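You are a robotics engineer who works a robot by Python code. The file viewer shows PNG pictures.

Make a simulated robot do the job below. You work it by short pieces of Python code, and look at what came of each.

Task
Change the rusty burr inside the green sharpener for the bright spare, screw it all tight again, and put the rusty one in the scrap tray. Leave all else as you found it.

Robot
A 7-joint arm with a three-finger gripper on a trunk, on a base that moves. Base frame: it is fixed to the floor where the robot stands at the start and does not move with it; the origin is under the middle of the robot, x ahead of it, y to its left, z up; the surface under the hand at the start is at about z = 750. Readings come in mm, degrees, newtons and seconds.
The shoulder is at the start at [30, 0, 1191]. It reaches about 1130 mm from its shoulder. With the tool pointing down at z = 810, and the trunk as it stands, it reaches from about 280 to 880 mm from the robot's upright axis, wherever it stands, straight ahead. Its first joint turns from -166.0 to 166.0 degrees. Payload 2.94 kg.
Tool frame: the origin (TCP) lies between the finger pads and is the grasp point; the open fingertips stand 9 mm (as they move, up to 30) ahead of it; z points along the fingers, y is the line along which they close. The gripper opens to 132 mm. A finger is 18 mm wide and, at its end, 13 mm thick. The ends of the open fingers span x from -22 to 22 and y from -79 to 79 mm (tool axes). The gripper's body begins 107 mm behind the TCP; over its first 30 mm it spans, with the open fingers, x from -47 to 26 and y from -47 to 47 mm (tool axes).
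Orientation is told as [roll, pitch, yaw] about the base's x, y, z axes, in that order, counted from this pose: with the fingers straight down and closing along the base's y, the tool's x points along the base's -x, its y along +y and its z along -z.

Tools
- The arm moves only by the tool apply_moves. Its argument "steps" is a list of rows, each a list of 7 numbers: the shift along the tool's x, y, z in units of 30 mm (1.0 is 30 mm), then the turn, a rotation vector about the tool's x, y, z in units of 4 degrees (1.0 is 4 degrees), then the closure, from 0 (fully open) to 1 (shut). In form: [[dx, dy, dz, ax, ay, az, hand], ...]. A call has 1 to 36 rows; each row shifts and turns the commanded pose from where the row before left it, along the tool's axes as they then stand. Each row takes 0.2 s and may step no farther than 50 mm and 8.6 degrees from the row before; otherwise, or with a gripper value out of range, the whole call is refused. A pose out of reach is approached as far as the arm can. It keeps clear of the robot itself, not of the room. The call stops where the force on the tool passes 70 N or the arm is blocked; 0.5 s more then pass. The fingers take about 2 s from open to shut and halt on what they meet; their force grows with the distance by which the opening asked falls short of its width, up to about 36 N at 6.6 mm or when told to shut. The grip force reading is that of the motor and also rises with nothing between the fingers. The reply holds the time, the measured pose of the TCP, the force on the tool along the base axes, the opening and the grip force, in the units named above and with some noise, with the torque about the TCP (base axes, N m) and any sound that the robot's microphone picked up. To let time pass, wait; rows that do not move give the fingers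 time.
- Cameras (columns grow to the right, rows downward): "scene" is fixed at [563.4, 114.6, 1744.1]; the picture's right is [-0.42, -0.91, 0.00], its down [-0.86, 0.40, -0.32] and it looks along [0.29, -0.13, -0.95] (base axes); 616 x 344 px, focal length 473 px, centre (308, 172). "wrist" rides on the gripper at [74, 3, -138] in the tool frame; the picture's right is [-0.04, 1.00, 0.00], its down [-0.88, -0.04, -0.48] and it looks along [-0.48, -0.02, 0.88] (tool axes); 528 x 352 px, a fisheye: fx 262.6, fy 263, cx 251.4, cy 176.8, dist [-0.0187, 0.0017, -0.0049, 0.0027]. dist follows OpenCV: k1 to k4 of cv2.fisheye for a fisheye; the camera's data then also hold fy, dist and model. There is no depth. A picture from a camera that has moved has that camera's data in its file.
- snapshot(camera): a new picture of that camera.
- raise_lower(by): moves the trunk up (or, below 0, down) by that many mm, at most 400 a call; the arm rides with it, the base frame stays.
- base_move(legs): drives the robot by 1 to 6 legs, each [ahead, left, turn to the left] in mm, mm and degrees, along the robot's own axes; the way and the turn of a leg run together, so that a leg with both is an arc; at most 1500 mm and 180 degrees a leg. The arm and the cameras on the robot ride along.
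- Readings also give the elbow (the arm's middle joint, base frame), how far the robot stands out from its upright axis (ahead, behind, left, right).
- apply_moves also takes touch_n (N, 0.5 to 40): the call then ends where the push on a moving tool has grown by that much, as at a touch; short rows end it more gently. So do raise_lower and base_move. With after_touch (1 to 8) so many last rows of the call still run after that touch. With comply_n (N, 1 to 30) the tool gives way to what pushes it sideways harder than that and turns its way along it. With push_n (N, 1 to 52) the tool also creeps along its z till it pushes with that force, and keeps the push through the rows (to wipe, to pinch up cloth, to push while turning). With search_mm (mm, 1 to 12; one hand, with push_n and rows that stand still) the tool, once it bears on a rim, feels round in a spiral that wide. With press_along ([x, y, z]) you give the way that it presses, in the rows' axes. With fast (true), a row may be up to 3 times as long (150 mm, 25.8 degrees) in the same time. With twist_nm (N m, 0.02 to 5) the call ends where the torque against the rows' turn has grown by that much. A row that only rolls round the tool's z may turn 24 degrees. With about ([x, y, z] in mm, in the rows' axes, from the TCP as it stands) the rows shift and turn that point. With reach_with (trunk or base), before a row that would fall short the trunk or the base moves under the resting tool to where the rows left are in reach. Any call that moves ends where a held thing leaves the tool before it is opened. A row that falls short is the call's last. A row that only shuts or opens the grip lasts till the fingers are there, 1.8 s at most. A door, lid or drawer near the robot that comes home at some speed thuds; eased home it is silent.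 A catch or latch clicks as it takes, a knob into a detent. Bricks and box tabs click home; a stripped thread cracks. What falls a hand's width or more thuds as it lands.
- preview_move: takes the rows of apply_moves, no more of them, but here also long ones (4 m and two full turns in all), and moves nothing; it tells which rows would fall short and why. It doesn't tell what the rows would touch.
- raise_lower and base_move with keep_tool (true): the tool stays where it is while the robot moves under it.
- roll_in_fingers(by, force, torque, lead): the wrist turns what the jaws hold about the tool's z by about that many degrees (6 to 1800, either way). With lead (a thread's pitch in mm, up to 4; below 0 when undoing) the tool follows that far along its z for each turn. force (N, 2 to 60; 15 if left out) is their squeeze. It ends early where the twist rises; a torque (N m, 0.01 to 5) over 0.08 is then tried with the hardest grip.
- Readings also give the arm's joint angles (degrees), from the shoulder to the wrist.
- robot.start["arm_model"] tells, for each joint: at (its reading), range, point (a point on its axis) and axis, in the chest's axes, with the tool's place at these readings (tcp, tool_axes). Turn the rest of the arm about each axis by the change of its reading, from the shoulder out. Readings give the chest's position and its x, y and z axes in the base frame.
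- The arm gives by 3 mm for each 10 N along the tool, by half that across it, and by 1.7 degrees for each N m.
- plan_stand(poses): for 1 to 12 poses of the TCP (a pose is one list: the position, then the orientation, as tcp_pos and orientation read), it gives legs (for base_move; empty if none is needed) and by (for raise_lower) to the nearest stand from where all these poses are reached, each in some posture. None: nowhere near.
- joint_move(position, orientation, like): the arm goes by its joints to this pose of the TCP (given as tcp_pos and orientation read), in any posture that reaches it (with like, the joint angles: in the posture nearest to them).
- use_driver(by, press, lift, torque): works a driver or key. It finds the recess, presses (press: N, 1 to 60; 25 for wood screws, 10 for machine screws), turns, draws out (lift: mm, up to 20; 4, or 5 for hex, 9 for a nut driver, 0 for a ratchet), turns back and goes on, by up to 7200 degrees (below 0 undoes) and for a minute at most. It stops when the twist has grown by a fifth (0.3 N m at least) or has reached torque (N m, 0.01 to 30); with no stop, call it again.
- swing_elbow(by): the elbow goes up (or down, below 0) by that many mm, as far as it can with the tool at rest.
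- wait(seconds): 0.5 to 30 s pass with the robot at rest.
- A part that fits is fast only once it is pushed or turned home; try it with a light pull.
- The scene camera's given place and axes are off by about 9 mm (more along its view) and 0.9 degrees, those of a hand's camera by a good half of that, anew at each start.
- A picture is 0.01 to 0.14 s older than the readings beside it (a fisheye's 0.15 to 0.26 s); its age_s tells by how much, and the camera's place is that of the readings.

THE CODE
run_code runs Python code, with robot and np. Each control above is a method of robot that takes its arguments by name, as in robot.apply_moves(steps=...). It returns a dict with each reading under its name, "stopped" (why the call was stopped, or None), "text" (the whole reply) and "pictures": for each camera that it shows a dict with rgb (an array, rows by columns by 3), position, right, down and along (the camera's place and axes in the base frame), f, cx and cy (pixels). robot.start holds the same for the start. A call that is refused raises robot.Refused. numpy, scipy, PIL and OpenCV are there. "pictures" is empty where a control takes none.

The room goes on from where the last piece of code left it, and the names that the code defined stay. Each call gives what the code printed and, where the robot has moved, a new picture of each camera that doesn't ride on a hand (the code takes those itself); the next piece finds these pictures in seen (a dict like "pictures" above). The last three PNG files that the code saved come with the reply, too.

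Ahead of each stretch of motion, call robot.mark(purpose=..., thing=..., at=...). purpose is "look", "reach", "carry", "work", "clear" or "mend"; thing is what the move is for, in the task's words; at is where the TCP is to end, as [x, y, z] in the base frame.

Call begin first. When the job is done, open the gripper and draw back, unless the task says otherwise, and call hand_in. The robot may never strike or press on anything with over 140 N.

Request:
begin()

```text
The code runs in /workdir/runs/start0.
time: 0.0
tcp_pos: [380.9, -380.2, 1055.8]
orientation: [0.1, 0.2, 0.0]
contact_force: [0.0, 0.4, 0.7]
ft_torque: [-0.03, -0.03, -0.01]
gripper_width: 132.2
grip_force: 0.0
joint angles: [47.5, 9.2, 21.7, 102.8, 0.1, 46.1, -47.5]
elbow: [155.5, -137.9, 1585.4]
trunk travel left (down, up): [-255.0, 285.0]
robot x, y, heading: [-2.5, 1.5, -0.0]
stands out: [447.0, 294.0, 284.0, 469.0]
chest position: [4.5, -1.4, 1189.2]
chest axes: [[1.0, 0.0, -0.003], [0.0, 1.0, 0.0017], [0.003, -0.0017, 1.0]]
at 0 s; pictures: scene
```

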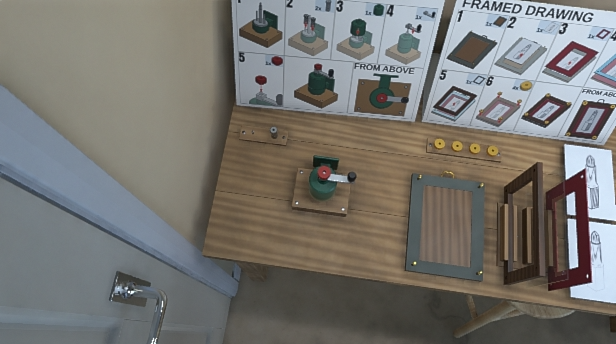

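```python
from PIL import Image
import cv2, json
print({k:(v if k not in('pictures',) else None) for k,v in robot.start.items()})
s=robot.snapshot(camera='scene'); p=s['pictures']['scene']
print({k:v for k,v in p.items() if k!='rgb'})
im=Image.fromarray(p['rgb']); im.resize((1848,1032),Image.LANCZOS).save('s0.png')
im.crop((220,0,440,130)).resize((1540,910),Image.LANCZOS).save('s0_poster.png')
w=robot.snapshot(camera='wrist')['pictures']['wrist']
print({k:v for k,v in w.items() if k!='rgb'})
Image.fromarray(w['rgb']).resize((1584,1056),Image.LANCZOS).save('w0.png')
```

```text
{'stopped': None, 'text': 'time: 0.0\ntcp_pos: [380.9, -380.2, 1055.8]\norientation: [0.1, 0.2, 0.0]\ncontact_force: [0.0, 0.4, 0.7]\nft_torque: [-0.03, -0.03, -0.01]\ngripper_width: 132.2\ngrip_force: 0.0\njoint angles: [47.5, 9.2, 21.7, 102.8, 0.1, 46.1, -47.5]\nelbow: [155.5, -137.9, 1585.4]\ntrunk travel left (down, up): [-255.0, 285.0]\nrobot x, y, heading: [-2.5, 1.5, -0.0]\nstands out: [447.0, 294.0, 284.0, 469.0]\nchest position: [4.5, -1.4, 1189.2]\nchest axes: [[1.0, 0.0, -0.003], [0.0, 1.0, 0.0017], [0.003, -0.0017, 1.0]]', 'time': 0.0, 'tcp_pos': [380.9, -380.2, 1055.8], 'orientation': [0.1, 0.2, 0.0], 'contact_force': [0.0, 0.4, 0.7], 'ft_torque': [-0.03, -0.03, -0.01], 'gripper_width': 132.2, 'grip_force': 0.0, 'joint angles': [47.5, 9.2, 21.7, 102.8, 0.1, 46.1, -47.5], 'elbow': [155.5, -137.9, 1585.4], 'trunk travel left (down, up)': [-255.0, 285.0], 'robot x, y, heading': [-2.5, 1.5, -0.0], 'stands out': [447.0, 294.0, 284.0, 469.0], 'chest position': [4.5, -1.4, 1189.2], 'chest axes': [[1.0, 0.0, -0.003], [0.0, 1.0, 0.0017], [0.003, -0.0017, 1.0]], 'pictures': None, 'arm_model': {'at': [47.45, 9.24, 21.71, 102.82, 0.07, 46.13, -47.51], 'range': [[-164.0, 164.0], [-84.0, 118.0], [-26.0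, 95.0], [2.0, 147.0], [-164.0, 164.0], [-115.0, 115.0], [-172.0, 172.0]], 'point': [[26.9, 1.8, -176.8], [26.4, 2.1, 1.2], [50.0, -24.0, 222.0], [151.4, -134.7, 392.9], [235.5, -226.2, 331.9], [373.2, -375.9, 138.4], [373.5, -376.1, 68.4]], 'axis': [[0.003, -0.0017, -1.0], [0.7367, 0.6762, 0.001], [0.7367, 0.6762, 0.001], [0.7367, 0.6762, 0.001], [0.4904, -0.5332, -0.6893], [0.7373, 0.6756, 0.002], [0.005, -0.0025, -1.0]], 'slides': [False, False, False, False, False, False, False], 'tcp': [374.5, -376.6, -129.6], 'tool_axes': [[-1.0, -0.0001, -0.005], [-0.0001, 1.0, -0.0025], [0.005, -0.0025, -1.0]]}}
{'position': array([ 563.4,  114.6, 1744.1]), 'right': array([-0.4177, -0.9086,  0.    ]), 'down': array([-0.8609,  0.3958, -0.3198]), 'along': array([ 0.2905, -0.1336, -0.9475]), 'f': 472.6, 'cx': 308.0, 'cy': 172.0, 'age_s': 0.07}
{'position': array([ 307.3, -376.7, 1194.1]), 'right': array([0.0439, 0.9991, 0.0014]), 'down': array([ 0.8797, -0.0393,  0.4738]), 'along': array([ 0.4734, -0.0196, -0.8806]), 'f': 262.6, 'cx': 251.4, 'cy': 176.8, 'fy': 263.0, 'dist': array([-0.0187,  0.0017, -0.0049,  0.0027]), 'model': 'fisheye', 'age_s': 0.216}
at 0 s; pictures: s0.png, s0_poster.png, w0.png
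```

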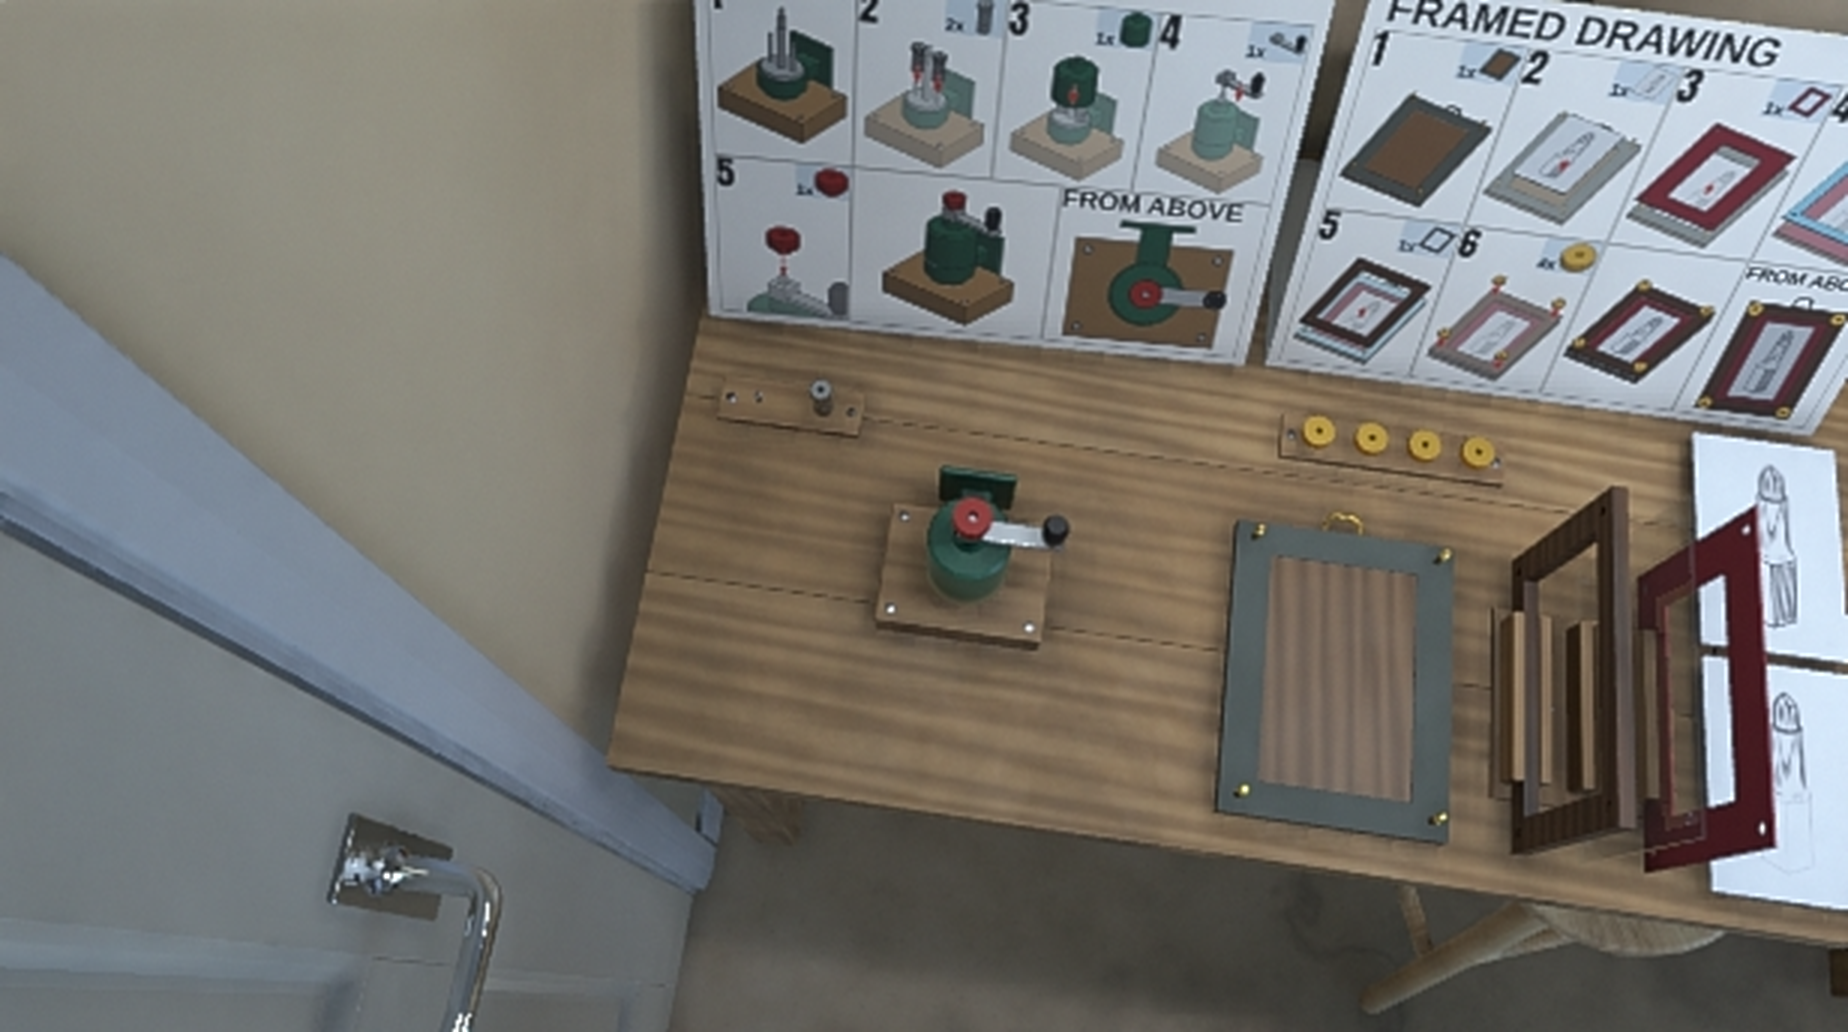

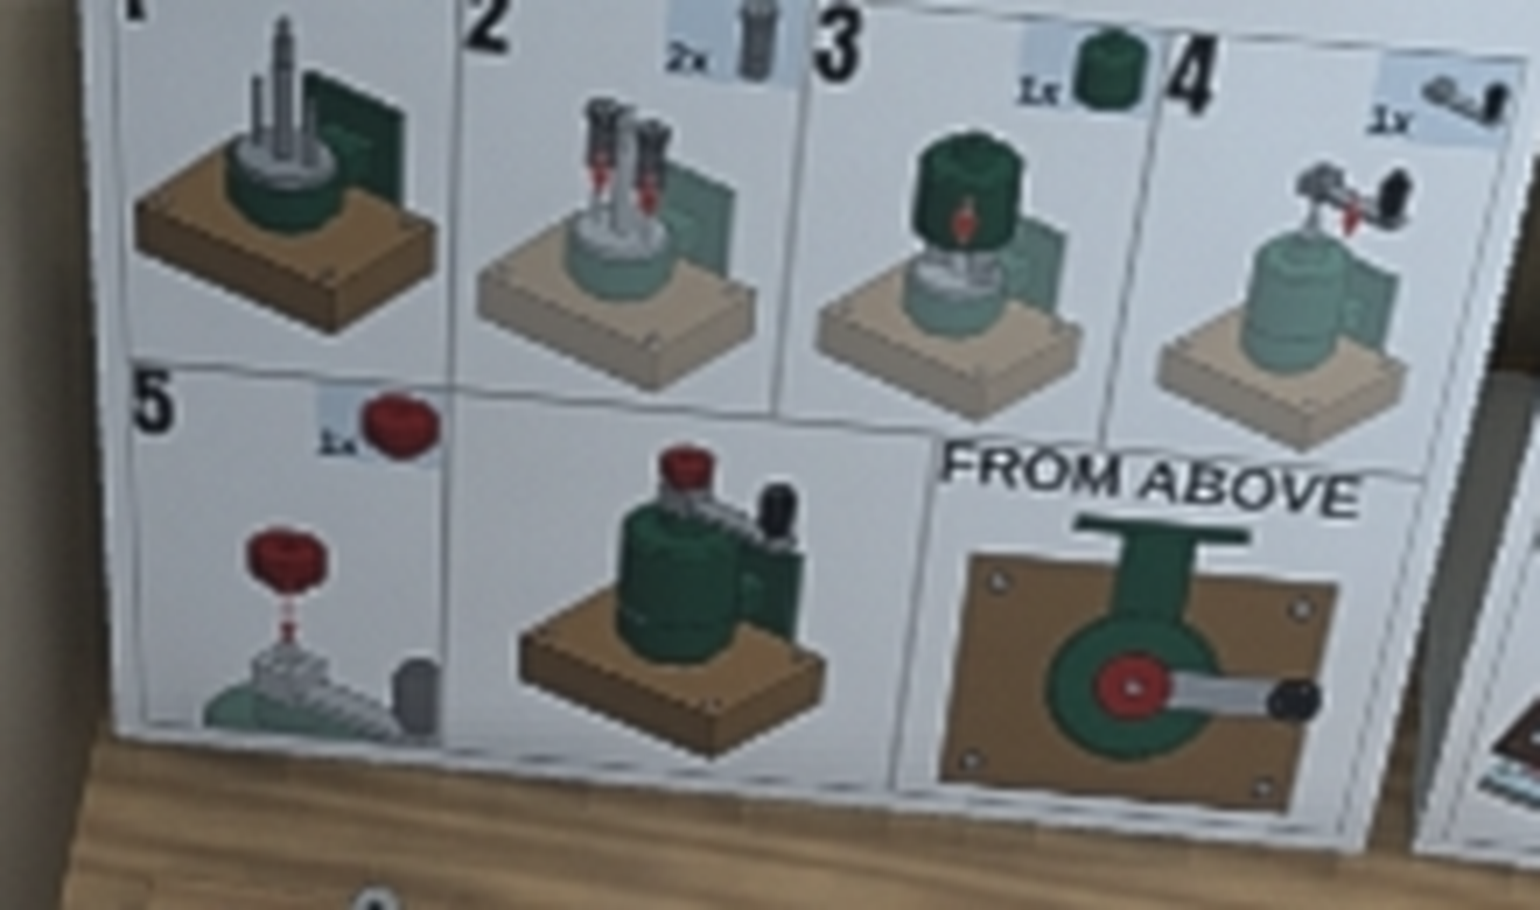

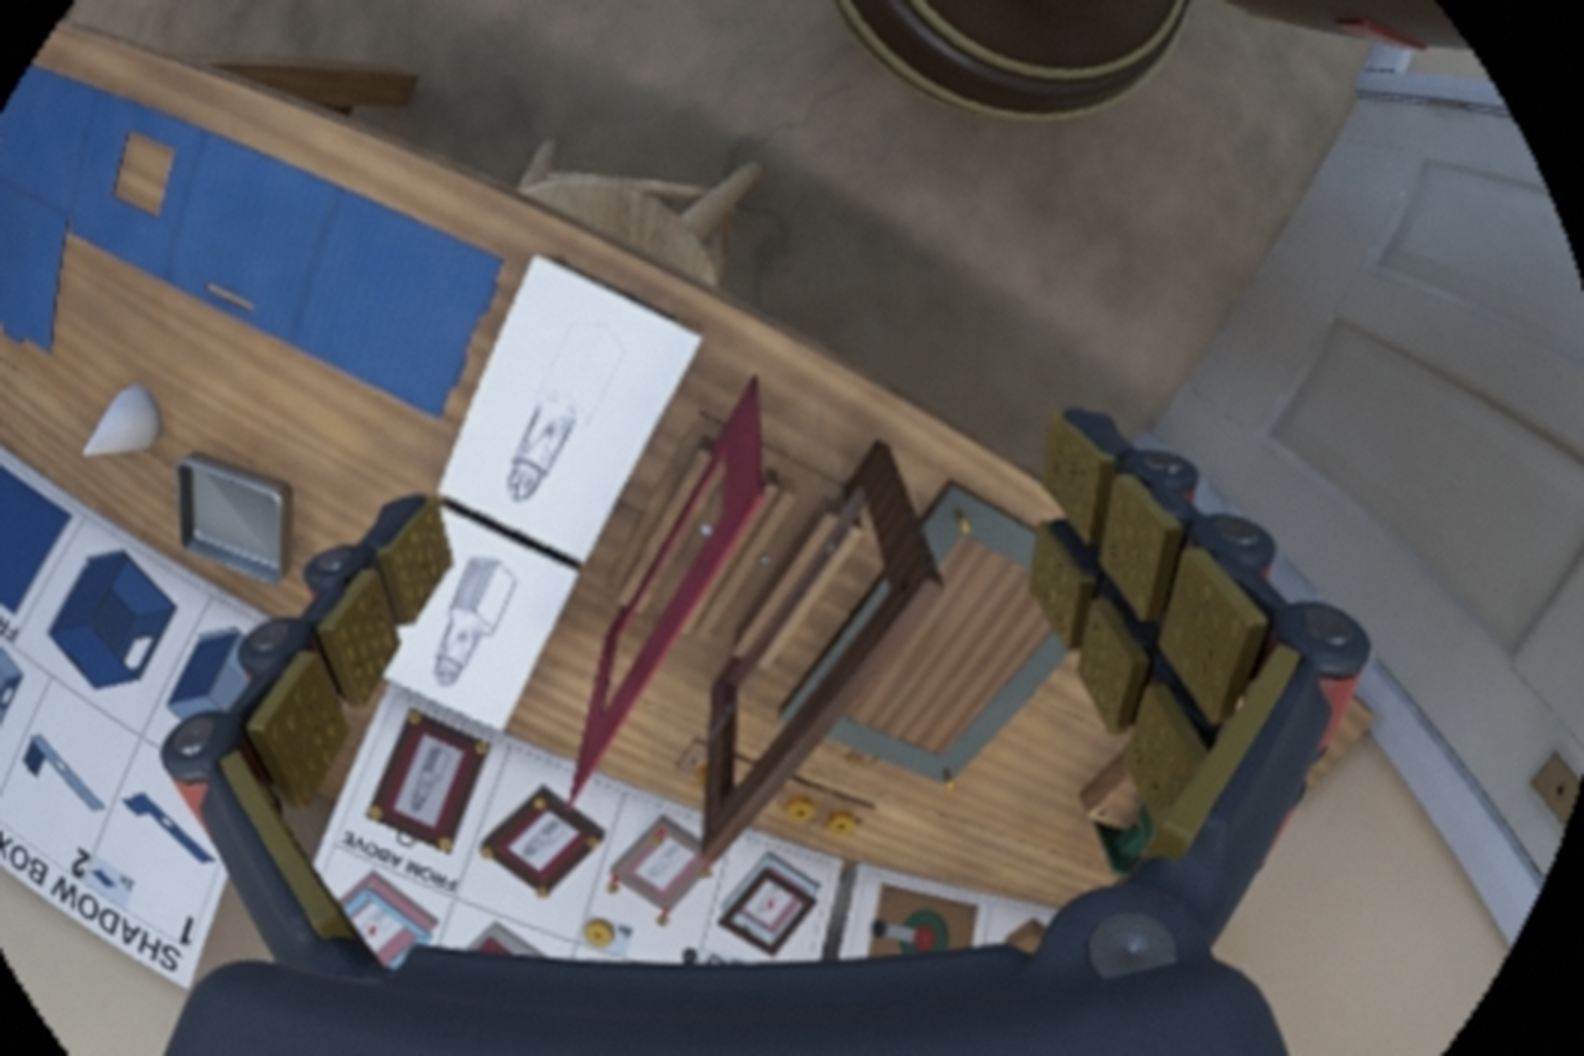

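```python
np.set_printoptions(precision=1,suppress=True,linewidth=160)
from scipy.spatial.transform import Rotation as Rot
def ray(p,u,v):
    if p.get('model')=='fisheye':
        K=np.array([[p['f'],0,p['cx']],[0,p['fy'],p['cy']],[0,0,1.]])
        x,y=cv2.fisheye.undistortPoints(np.array([[[u,v]]],float),K,np.array(p['dist'],float).reshape(4,1))[0,0]
    else:
        x,y=(u-p['cx'])/p['f'],(v-p['cy'])/p['f']
    d=np.array(p['along'])+x*np.array(p['right'])+y*np.array(p['down'])
    return np.array(p['position'],float),d/np.linalg.norm(d)
def onz(p,u,v,z):
    o,d=ray(p,u,v); return o+d*(z-o[2])/d[2]
def proj(p,X):
    X=np.atleast_2d(np.array(X,float))-np.array(p['position'])
    x,y,z=X@np.array(p['right']),X@np.array(p['down']),X@np.array(p['along'])
    if p.get('model')=='fisheye':
        r=np.hypot(x,y); th=np.arctan2(r,z); k=p['dist']
        td=th*(1+k[0]*th**2+k[1]*th**4+k[2]*th**6+k[3]*th**8)
        return np.c_[p['cx']+p['f']*td*x/np.maximum(r,1e-9),p['cy']+p['fy']*td*y/np.maximum(r,1e-9)]
    return np.c_[p['cx']+p['f']*x/z,p['cy']+p['f']*y/z]
def tri(obs):
    A=np.zeros((3,3));b=np.zeros(3);rs=[]
    for p,u,v in obs:
        o,d=ray(p,u,v);M=np.eye(3)-np.outer(d,d);A+=M;b+=M@o;rs.append((o,M))
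    X=np.linalg.solve(A,b); return X,[round(float(np.linalg.norm(M@(X-o))),1) for o,M in rs]
def snap(cam,n=6):
    ps=[robot.snapshot(camera=cam)['pictures'][cam] for _ in range(n)]
    q=dict(ps[-1]); q['rgb']=np.mean([x['rgb'].astype(float) for x in ps],0)
    for k in('position','right','down','along'): q[k]=np.mean([x[k] for x in ps],0)
    return q
def crop(p,box,name,sc=8,grid=10,gain=1.0):
    from PIL import ImageDraw
    x0,y0,x1,y1=box
    a=np.clip(p['rgb']*gain,0,255).astype(np.uint8)
    im=Image.fromarray(a).crop(box).resize(((x1-x0)*sc,(y1-y0)*sc),Image.BICUBIC)
    d=ImageDraw.Draw(im)
    if grid:
        for x in range((x0//grid+1)*grid,x1,grid):
            X=(x-x0+.5)*sc; d.line([(X,0),(X,8)],fill=(255,255,0)); d.text((X+2,8),str(x),fill=(255,255,0))
        for y in range((y0//grid+1)*grid,y1,grid):
            Y=(y-y0+.5)*sc; d.line([(0,Y),(8,Y)],fill=(255,255,0)); d.text((10,Y-5),str(y),fill=(255,255,0))
    if name: im.save(name)
    return im
S0=snap('scene',12); W0=snap('wrist',8)
crop(S0,(230,110,380,230),'a.png',10)
crop(S0,(225,0,435,125),'b.png',8,0)
crop(W0,(0,110,180,230),'c.png',8)
for n,(u,v,z) in dict(blockFL=(292.5,208.5,780),blockFR=(347,213,780),blockBL=(297.5,168,780),nut=(324,172.5,890),knob=(352,176,900),spare=(273.5,130,800),rackL=(243.5,132.5,758),rackR=(283.5,137,758),tableFL=(203,255,750),tableFR=(600,311,750),tableBL=(234,106,750),frameFL=(405.5,270,755),frameBL=(412,174,755),posterR=(415,121,750),posterL=(236,105,750)).items():
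    print(n,onz(S0,u,v,z))
for n,(u,v,z) in dict(tray=(78,172,760),t1=(62,153,770),t2=(96,162,770),t3=(93,193,770),t4=(61,182,770),cone=(43,140,750),frameFR=(317,161,755),edge1=(100,36,750),edge2=(330,152,750)).items():
    print(n,onz(W0,u,v,z))
print(onz(S0,482.5,280,755))
```

```text
blockFL [799.1  42.  780. ]
blockFR [742.7 -57.7 780. ]
blockBL [876.7  -4.5 780. ]
nut [811.6 -33.1 890. ]
knob [780.4 -76.3 900. ]
spare [971.7   9.4 800. ]
rackL [1012.6   68.9  758. ]
rackR [964.7  -9.  758. ]
tableFL [793.3 251.1 750. ]
tableFR [ 352.7 -437.6  750. ]
tableBL [1087.7   63.3  750. ]
frameFL [ 588.6 -118.5  755. ]
frameBL [ 766.6 -231.3  755. ]
posterR [ 877.9 -301.4  750. ]
posterL [1088.1   58.1  750. ]
tray [ 511.6 -767.8  760. ]
t1 [ 459.3 -789.5  770. ]
t2 [ 487.2 -699.9  770. ]
t3 [ 560.1 -735.8  770. ]
t4 [ 529.3 -824.7  770. ]
cone [ 428.7 -861.6  750. ]
frameFR [ 515.2 -261.6  755. ]
edge1 [ 244.5 -648.2  750. ]
edge2 [ 499.5 -235.7  750. ]
[ 504.8 -252.4  755. ]
at 0 s; pictures: a.png, b.png, c.png
```

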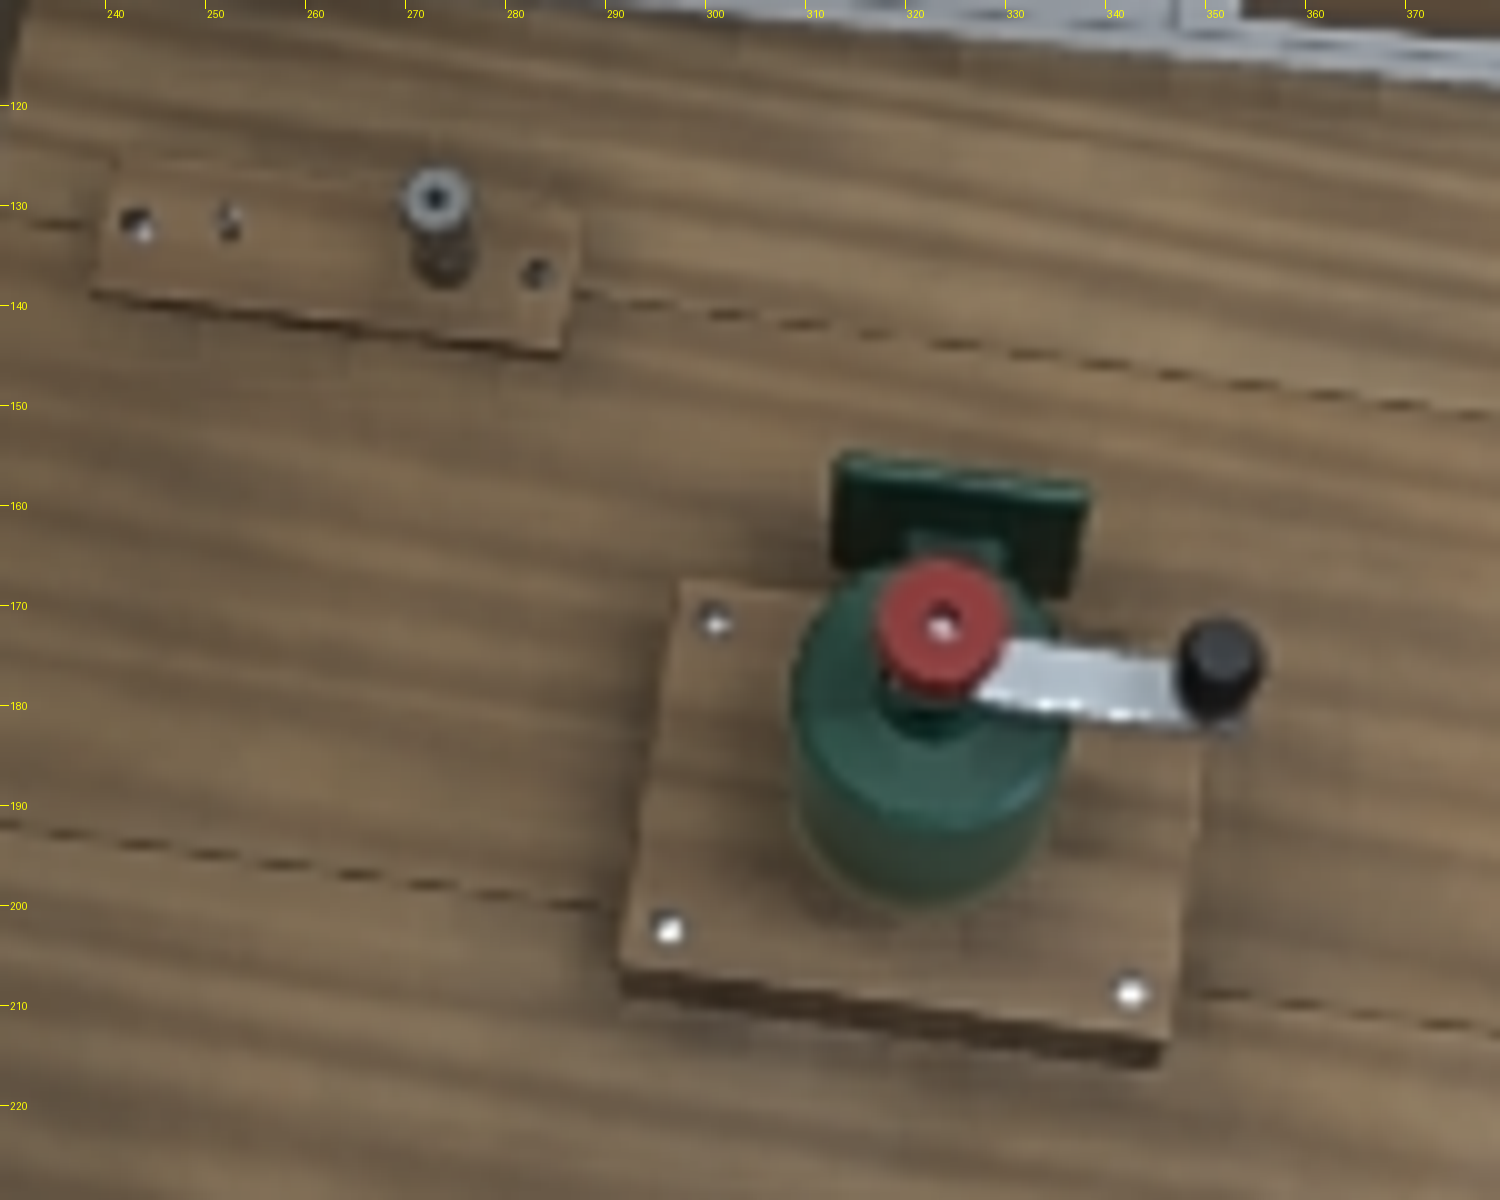

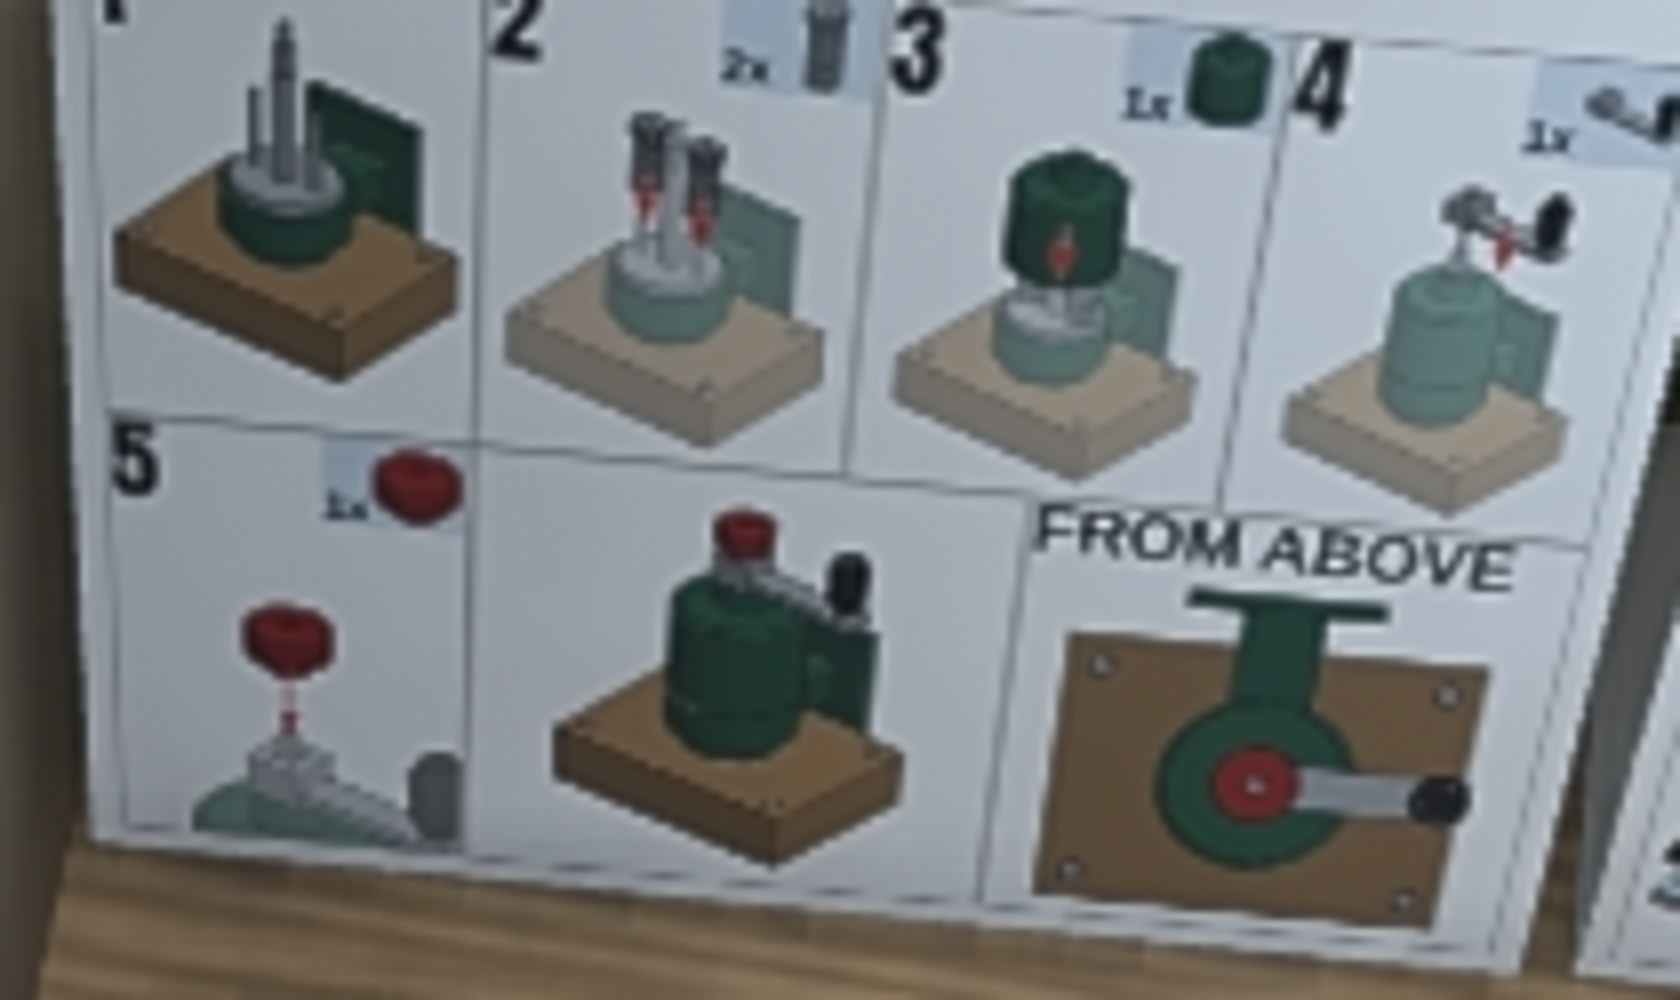

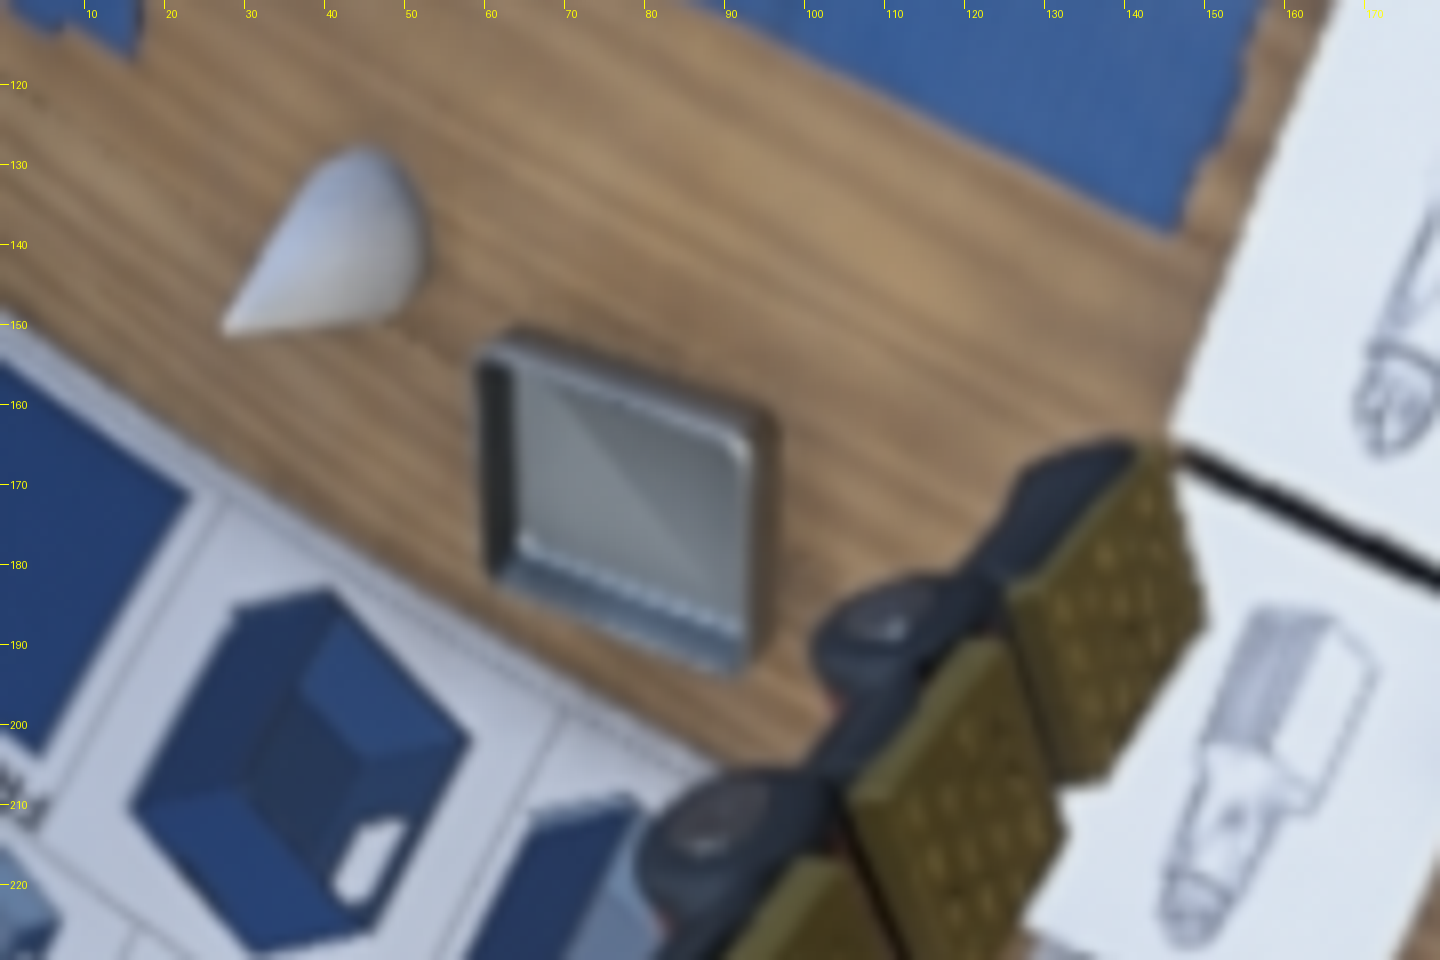

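```python
TH=np.radians(-32.6); U=np.array([np.cos(TH),np.sin(TH),0]); V=np.array([-np.sin(TH),np.cos(TH),0])
def uv(X): return np.array([X@U,X@V,X[2]])
for n,X in dict(stoolleg=onz(S0,456,333,0),stoolW1=onz(W0,250,56,0),stoolW2=onz(W0,183,49,0),seat=onz(S0,545,317,450),doorframe=onz(S0,235,295,0),doorbot=onz(S0,226,335,0),leg=onz(S0,262,280,0),handle=onz(S0,163,305,1050),basefront=onz(W0,345,40,100),bar=onz(W0,137,28,0)).items(): print(n,X,uv(X))
r=robot.snapshot(camera='wrist'); print({k:v for k,v in r.items() if k!='pictures'})
print(robot.plan_stand(poses=[[812,-33,900,0,0,57],[972,9,810,0,0,57],[972,9,950,0,0,57],[512,-768,810,0,0,-30],[512,-768,1020,0,0,-30]]))
print(onz(S0,540,163,920),onz(S0,540,275,920),onz(S0,505,283,760),onz(S0,505,187,760))
print(tri([(S0,541,163,),(W0,236,287)]),tri([(S0,543,275),(W0,313,193)]))
```

```text
stoolleg [ 342.9 -353.1    0. ] [ 479.1 -112.8    0. ]
stoolW1 [ 345.9 -382.9    0. ] [ 497.7 -136.3    0. ]
stoolW2 [ 286.7 -681.1    0. ] [ 608.5 -419.3    0. ]
seat [ 336.8 -464.4  450. ] [ 533.9 -209.8  450. ]
doorframe [785.  300.3   0. ] [499.5 675.9   0. ]
doorbot [672.3 379.3   0. ] [362.  681.8   0. ]
leg [793.1 192.    0. ] [564.7 589.1   0. ]
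handle [ 681.4  286.2 1050. ] [ 419.8  608.3 1050. ]
basefront [266.7  17.3 100. ] [215.3 158.3 100. ]
bar [ 146.8 -897.2   -0. ] [ 607.  -676.8   -0. ]
{'stopped': None, 'text': 'taken', 'taken': ''}
{'stopped': None, 'text': 'legs: [[300.0, -75.0, 0.0]]\nby: 0.0', 'legs': [[300.0, -75.0, 0.0]], 'by': 0.0, 'pictures': {}}
[ 652.6 -399.4  920. ] [ 480.6 -285.1  920. ] [ 480.8 -289.   760. ] [ 654.9 -399.   760. ]
(array([ 654.9, -410.7,  919. ]), [8.1, 8.1]) (array([ 481.8, -300.1,  910. ]), [6.6, 6.6])
at 0 s; pictures: scene
```

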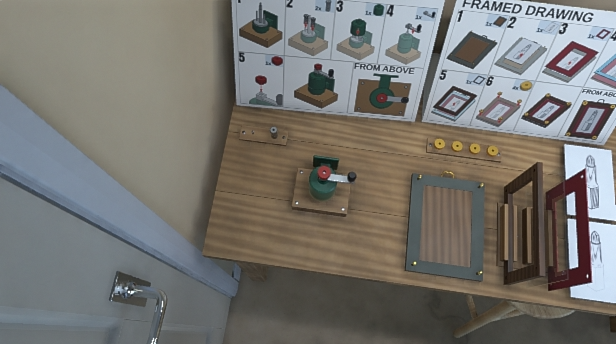

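```python
R0=np.diag([-1.,1,-1])
def Rm(o): return Rot.from_euler('xyz',o,degrees=True).as_matrix()@R0
def eul(R): return Rot.from_matrix(R@R0.T).as_euler('xyz',degrees=True)
ST=dict(pos=np.array(robot.start['tcp_pos']),R=Rm(robot.start['orientation']),hand=0.0)
LAST=robot.start
def rows_between(p0,Ra,h0,wps):
    # wps: list of dense (pos,R,hand)
    rows=[];p,R=p0,Ra
    for q,Q,h in wps:
        d=R.T@(q-p)/30; a=np.degrees(Rot.from_matrix(R.T@Q).as_rotvec())/4
        rows.append([*map(float,d),*map(float,a),float(h)]); p,R=q,Q
    return rows
def seg(p0,Ra,p1,Rb,h,step=35,ang=7.5,n=None):
    rv=Rot.from_matrix(Ra.T@Rb).as_rotvec()
    n=n or max(1,int(np.ceil(max(np.linalg.norm(p1-p0)/step,np.degrees(np.linalg.norm(rv))/ang))))
    return [(p0+(p1-p0)*i/n,Ra@Rot.from_rotvec(rv*i/n).as_matrix(),h) for i in range(1,n+1)]
sh=np.array([230,-15,0.])
for tgt,o in (([512,-768,800],[0,0,-30]),([512,-768,1020],[0,0,-30]),([972,9,810],[0,0,57]),([812,-33,1000],[0,0,57])):
    rows=rows_between(ST['pos'],ST['R'],0,seg(ST['pos'],ST['R'],np.array(tgt)-sh,Rm(o),0))
    print(tgt,robot.preview_move(steps=rows)['text'])
```

```text
[512, -768, 800] every row is in reach
[512, -768, 1020] every row is in reach
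[972, 9, 810] every row is in reach
[812, -33, 1000] every row is in reach
at 0 s; pictures: scene
```

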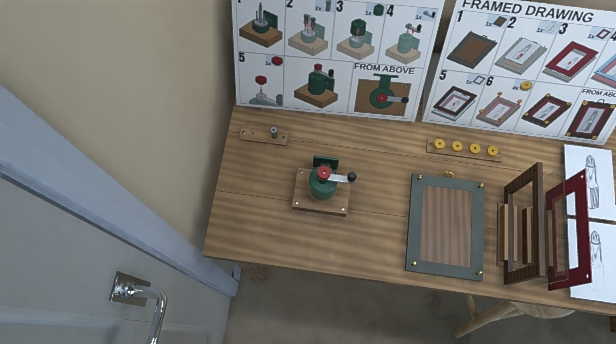

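```python
LOG=[]
def upd(r,show=True):
    global LAST
    LAST=r; LOG.append({k:v for k,v in r.items() if k!='pictures'})
    ST['pos']=np.array(r['tcp_pos'],float); ST['R']=Rm(r['orientation'])
    if show:
        print(' | '.join(l for l in r['text'].split('\n') if not l.startswith(('elbow','trunk','stands','chest','robot x'))))
    return r
robot.mark(purpose='reach',thing='red nut of the green sharpener',at=[611,-395,1056])
r=upd(robot.base_move(legs=[[230,-15,0]])); print(r['text'])
W1=snap('wrist'); crop(W1,(0,0,528,352),'w.png',3,20)
```

```text
time: 2.8 | tcp_pos: [613.4, -397.6, 1054.9] | orientation: [0.0, 0.3, -0.2] | contact_force: [-0.5, 0.0, -0.8] | ft_torque: [0.02, 0.03, -0.02] | gripper_width: 132.2 | grip_force: 0.0 | joint angles: [47.4, 9.3, 21.7, 102.7, 0.0, 46.3, -47.4]
time: 2.8
tcp_pos: [613.4, -397.6, 1054.9]
orientation: [0.0, 0.3, -0.2]
contact_force: [-0.5, 0.0, -0.8]
ft_torque: [0.02, 0.03, -0.02]
gripper_width: 132.2
grip_force: 0.0
joint angles: [47.4, 9.3, 21.7, 102.7, 0.0, 46.3, -47.4]
elbow: [391.6, -155.2, 1584.3]
trunk travel left (down, up): [-255.0, 285.0]
robot x, y, heading: [231.8, -13.5, -0.4]
stands out: [448.0, 289.0, 283.0, 469.0]
chest position: [236.3, -18.6, 1189.6]
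chest axes: [[1.0, -0.0031, -0.0035], [0.0031, 1.0, 0.0019], [0.0035, -0.0019, 1.0]]
at 3 s; pictures: scene, w.png
```

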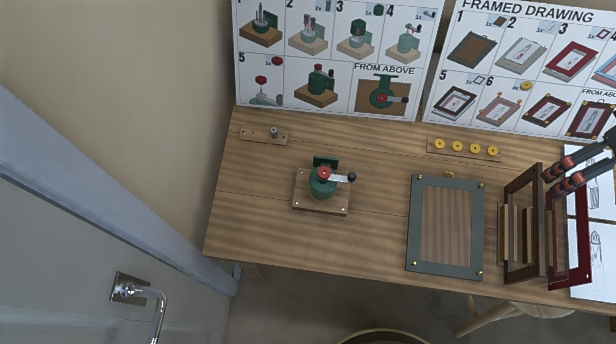

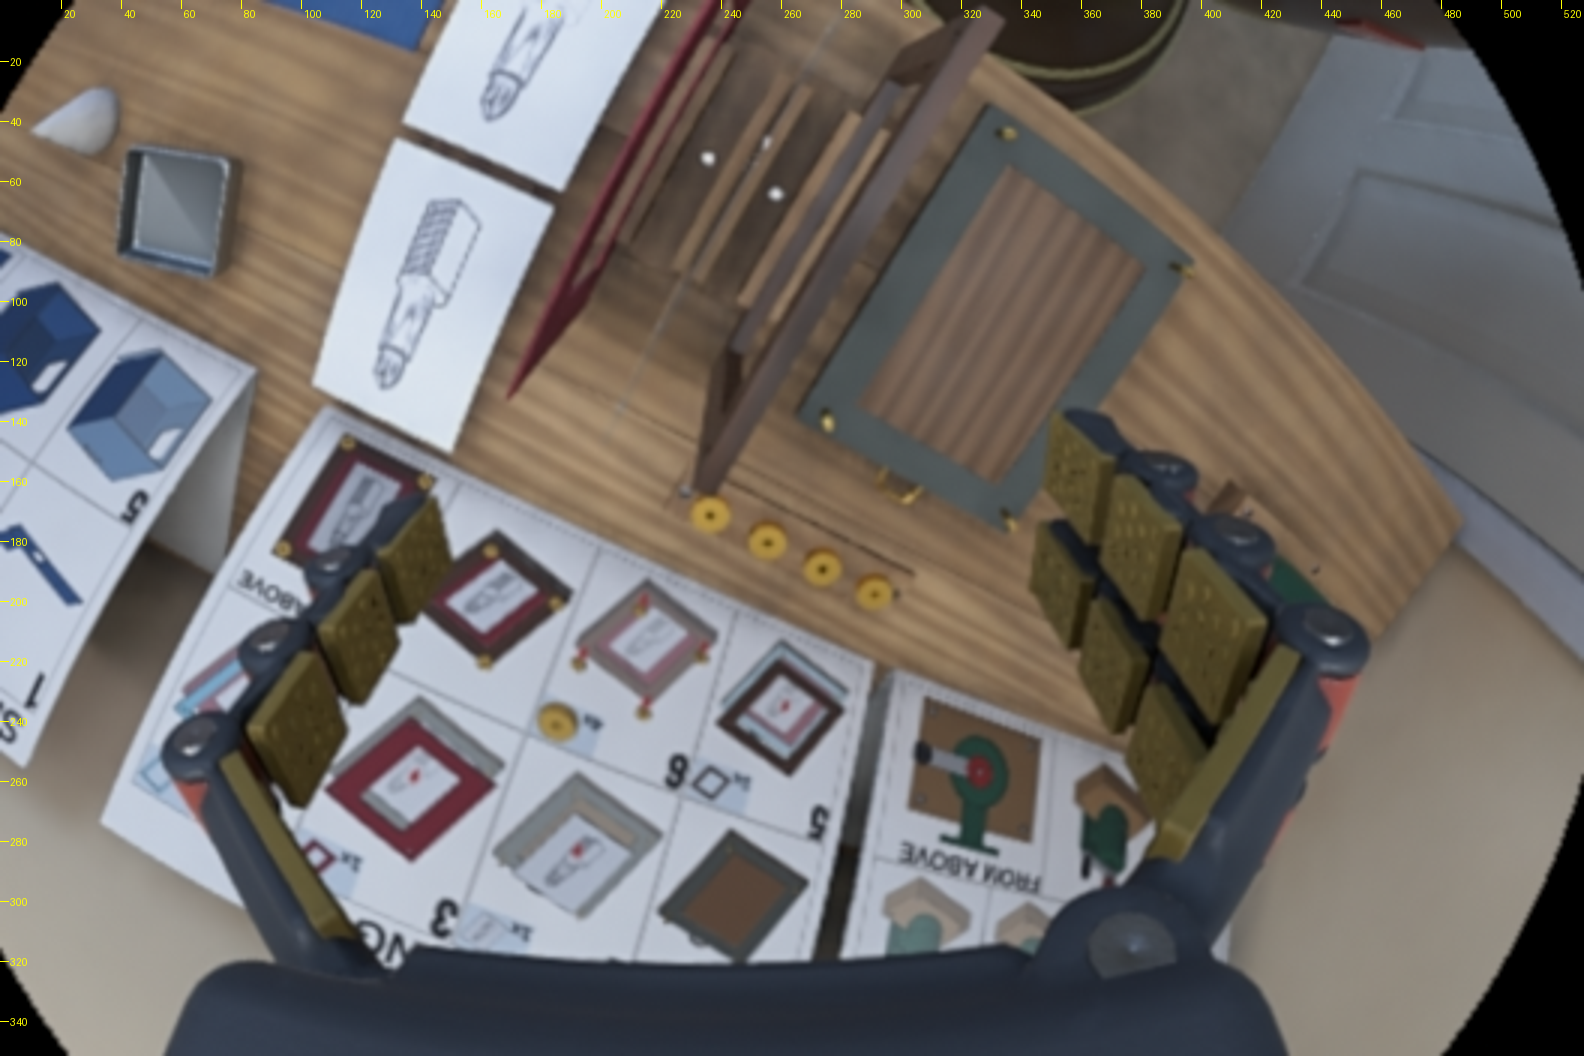

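```python
def path(wps,hand=None,step=35,ang=7.5):
    p,R=ST['pos'],ST['R'];dense=[]
    for w in wps:
        q=np.array(w[0],float); Q=R if w[1] is None else (Rm([0,0,w[1]]) if np.isscalar(w[1]) else (w[1] if np.ndim(w[1])==2 else Rm(w[1])))
        h=w[2] if len(w)>2 and w[2] is not None else (ST['hand'] if hand is None else hand)
        st=w[3] if len(w)>3 else step
        dense+=seg(p,R,q,Q,h,st,ang); p,R=q,Q
    return rows_between(ST['pos'],ST['R'],0,dense)
def go(wps,hand=None,step=35,ang=7.5,still=0,**kw):
    rows=path(wps,hand,step,ang); rows+=[[0]*6+[rows[-1][6]]]*still
    ST['hand']=rows[-1][6]
    return upd(robot.apply_moves(steps=rows,**kw))
robot.mark(purpose='reach',thing='red nut of the green sharpener',at=[765,-95,1010])
r=go([([765,-95,1010],15)],step=40)
W2=snap('wrist'); crop(W2,(0,0,528,352),'w.png',3,20)
```

```text
time: 5.6 | tcp_pos: [766.0, -91.7, 1012.1] | orientation: [0.2, -0.3, 15.0] | contact_force: [-0.6, 0.5, 0.1] | ft_torque: [-0.01, 0.0, -0.03] | gripper_width: 132.2 | grip_force: 0.1 | joint angles: [8.6, 10.1, 25.3, 104.0, 0.5, 40.2, -24.2] | joints allow a turn about the tool's z of: [190.0, -140.0]
at 6 s; pictures: scene, w.png
```

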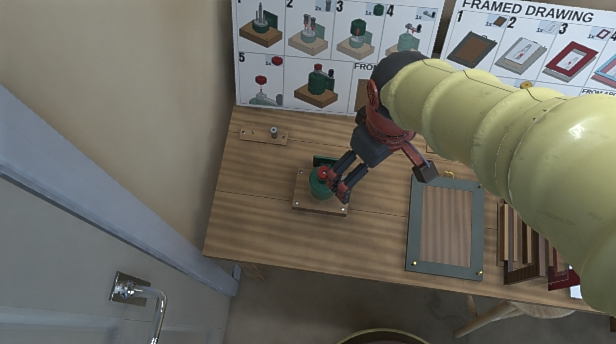

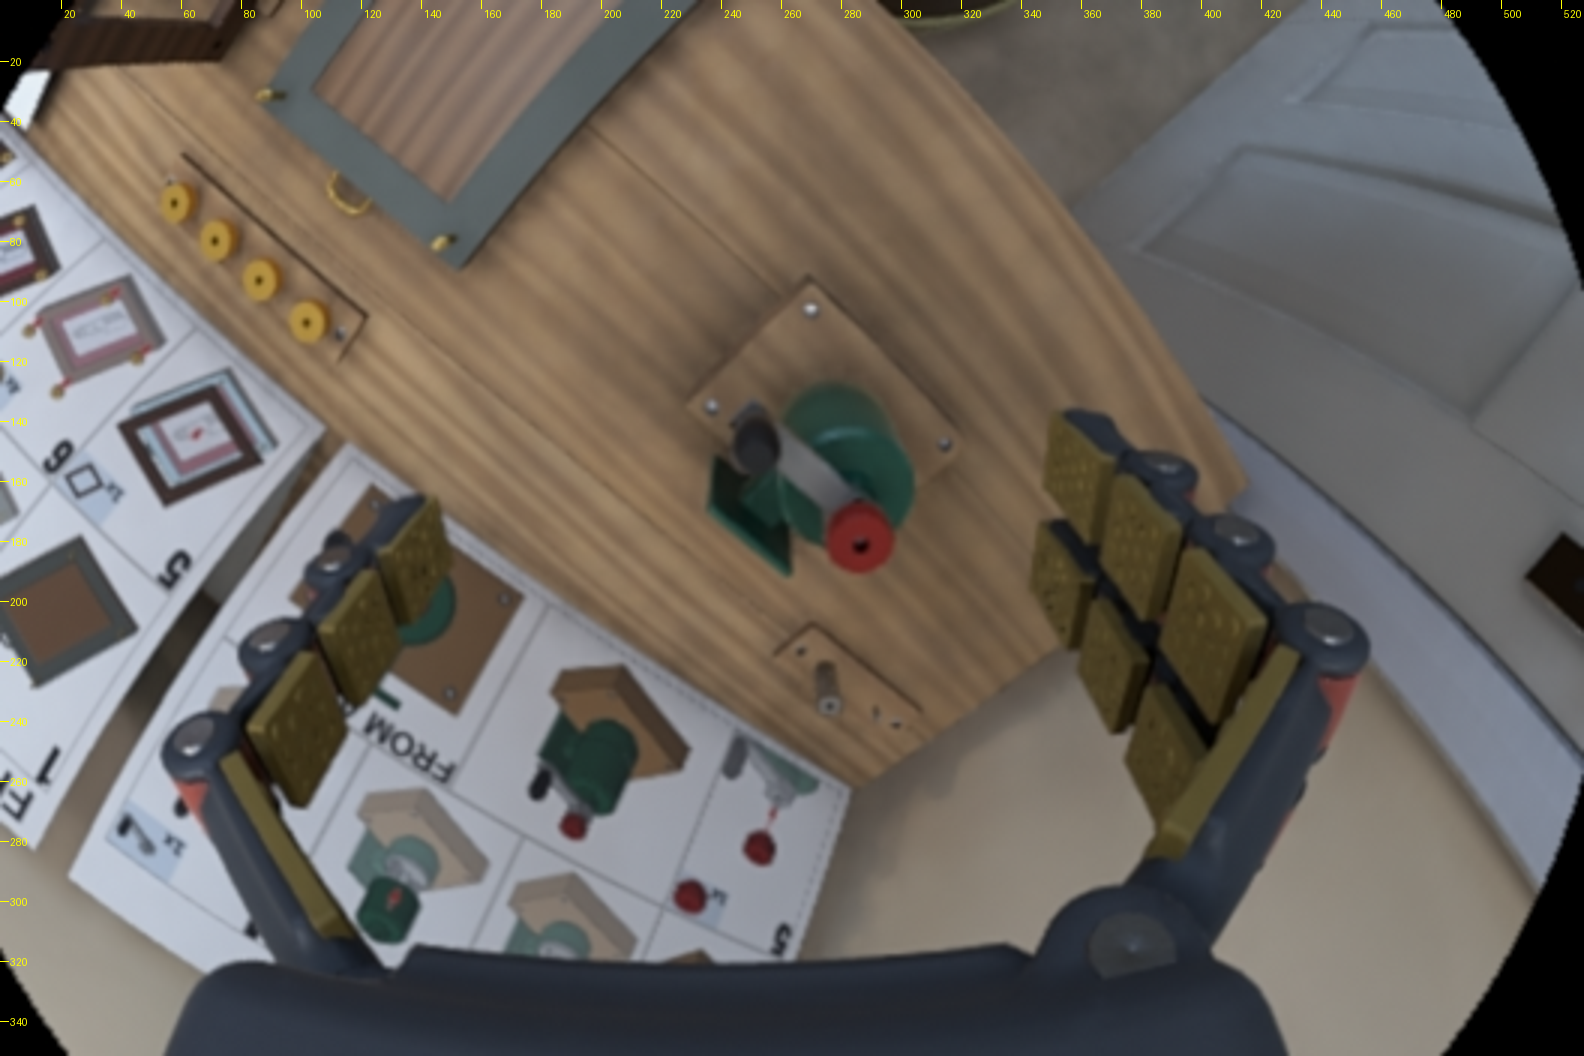

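```python
crop(W2,(215,80,335,200),'a.png',10)
crop(W2,(245,195,320,255),'b.png',14)
print('nut',tri([(S0,323.7,171.5),(W2,286,180.5)]))
print('knob',tri([(S0,351.7,175.5),(W2,251.5,150)]))
print('sFR',tri([(S0,342.6,208.8),(W2,270,102.7)]))
print('sFL',tri([(S0,296.4,202.4),(W2,314.5,147.5)]))
print('spare',tri([(S0,273.1,129.3),(W2,276,235)]))
print('rackR',tri([(S0,283.2,136.8),(W2,266.7,216.7)]))
print('rackL',tri([(S0,243.3,132),(W2,298.3,241)]))
```

```text
nut (array([817.6, -35.4, 895.6]), [5.9, 5.9])
knob (array([788.9, -80.2, 896.9]), [7.0, 7.0])
sFR (array([766.4, -58.7, 750.4]), [5.8, 5.8])
sFL (array([816.5,  26.9, 767.5]), [5.4, 5.4])
spare (array([978. ,   6. , 799.7]), [5.1, 5.1])
rackR (array([967.6, -11.5, 764. ]), [5.5, 5.5])
rackL (array([1016.3,   66.1,  762.5]), [4.9, 4.9])
at 6 s; pictures: a.png, b.png
```

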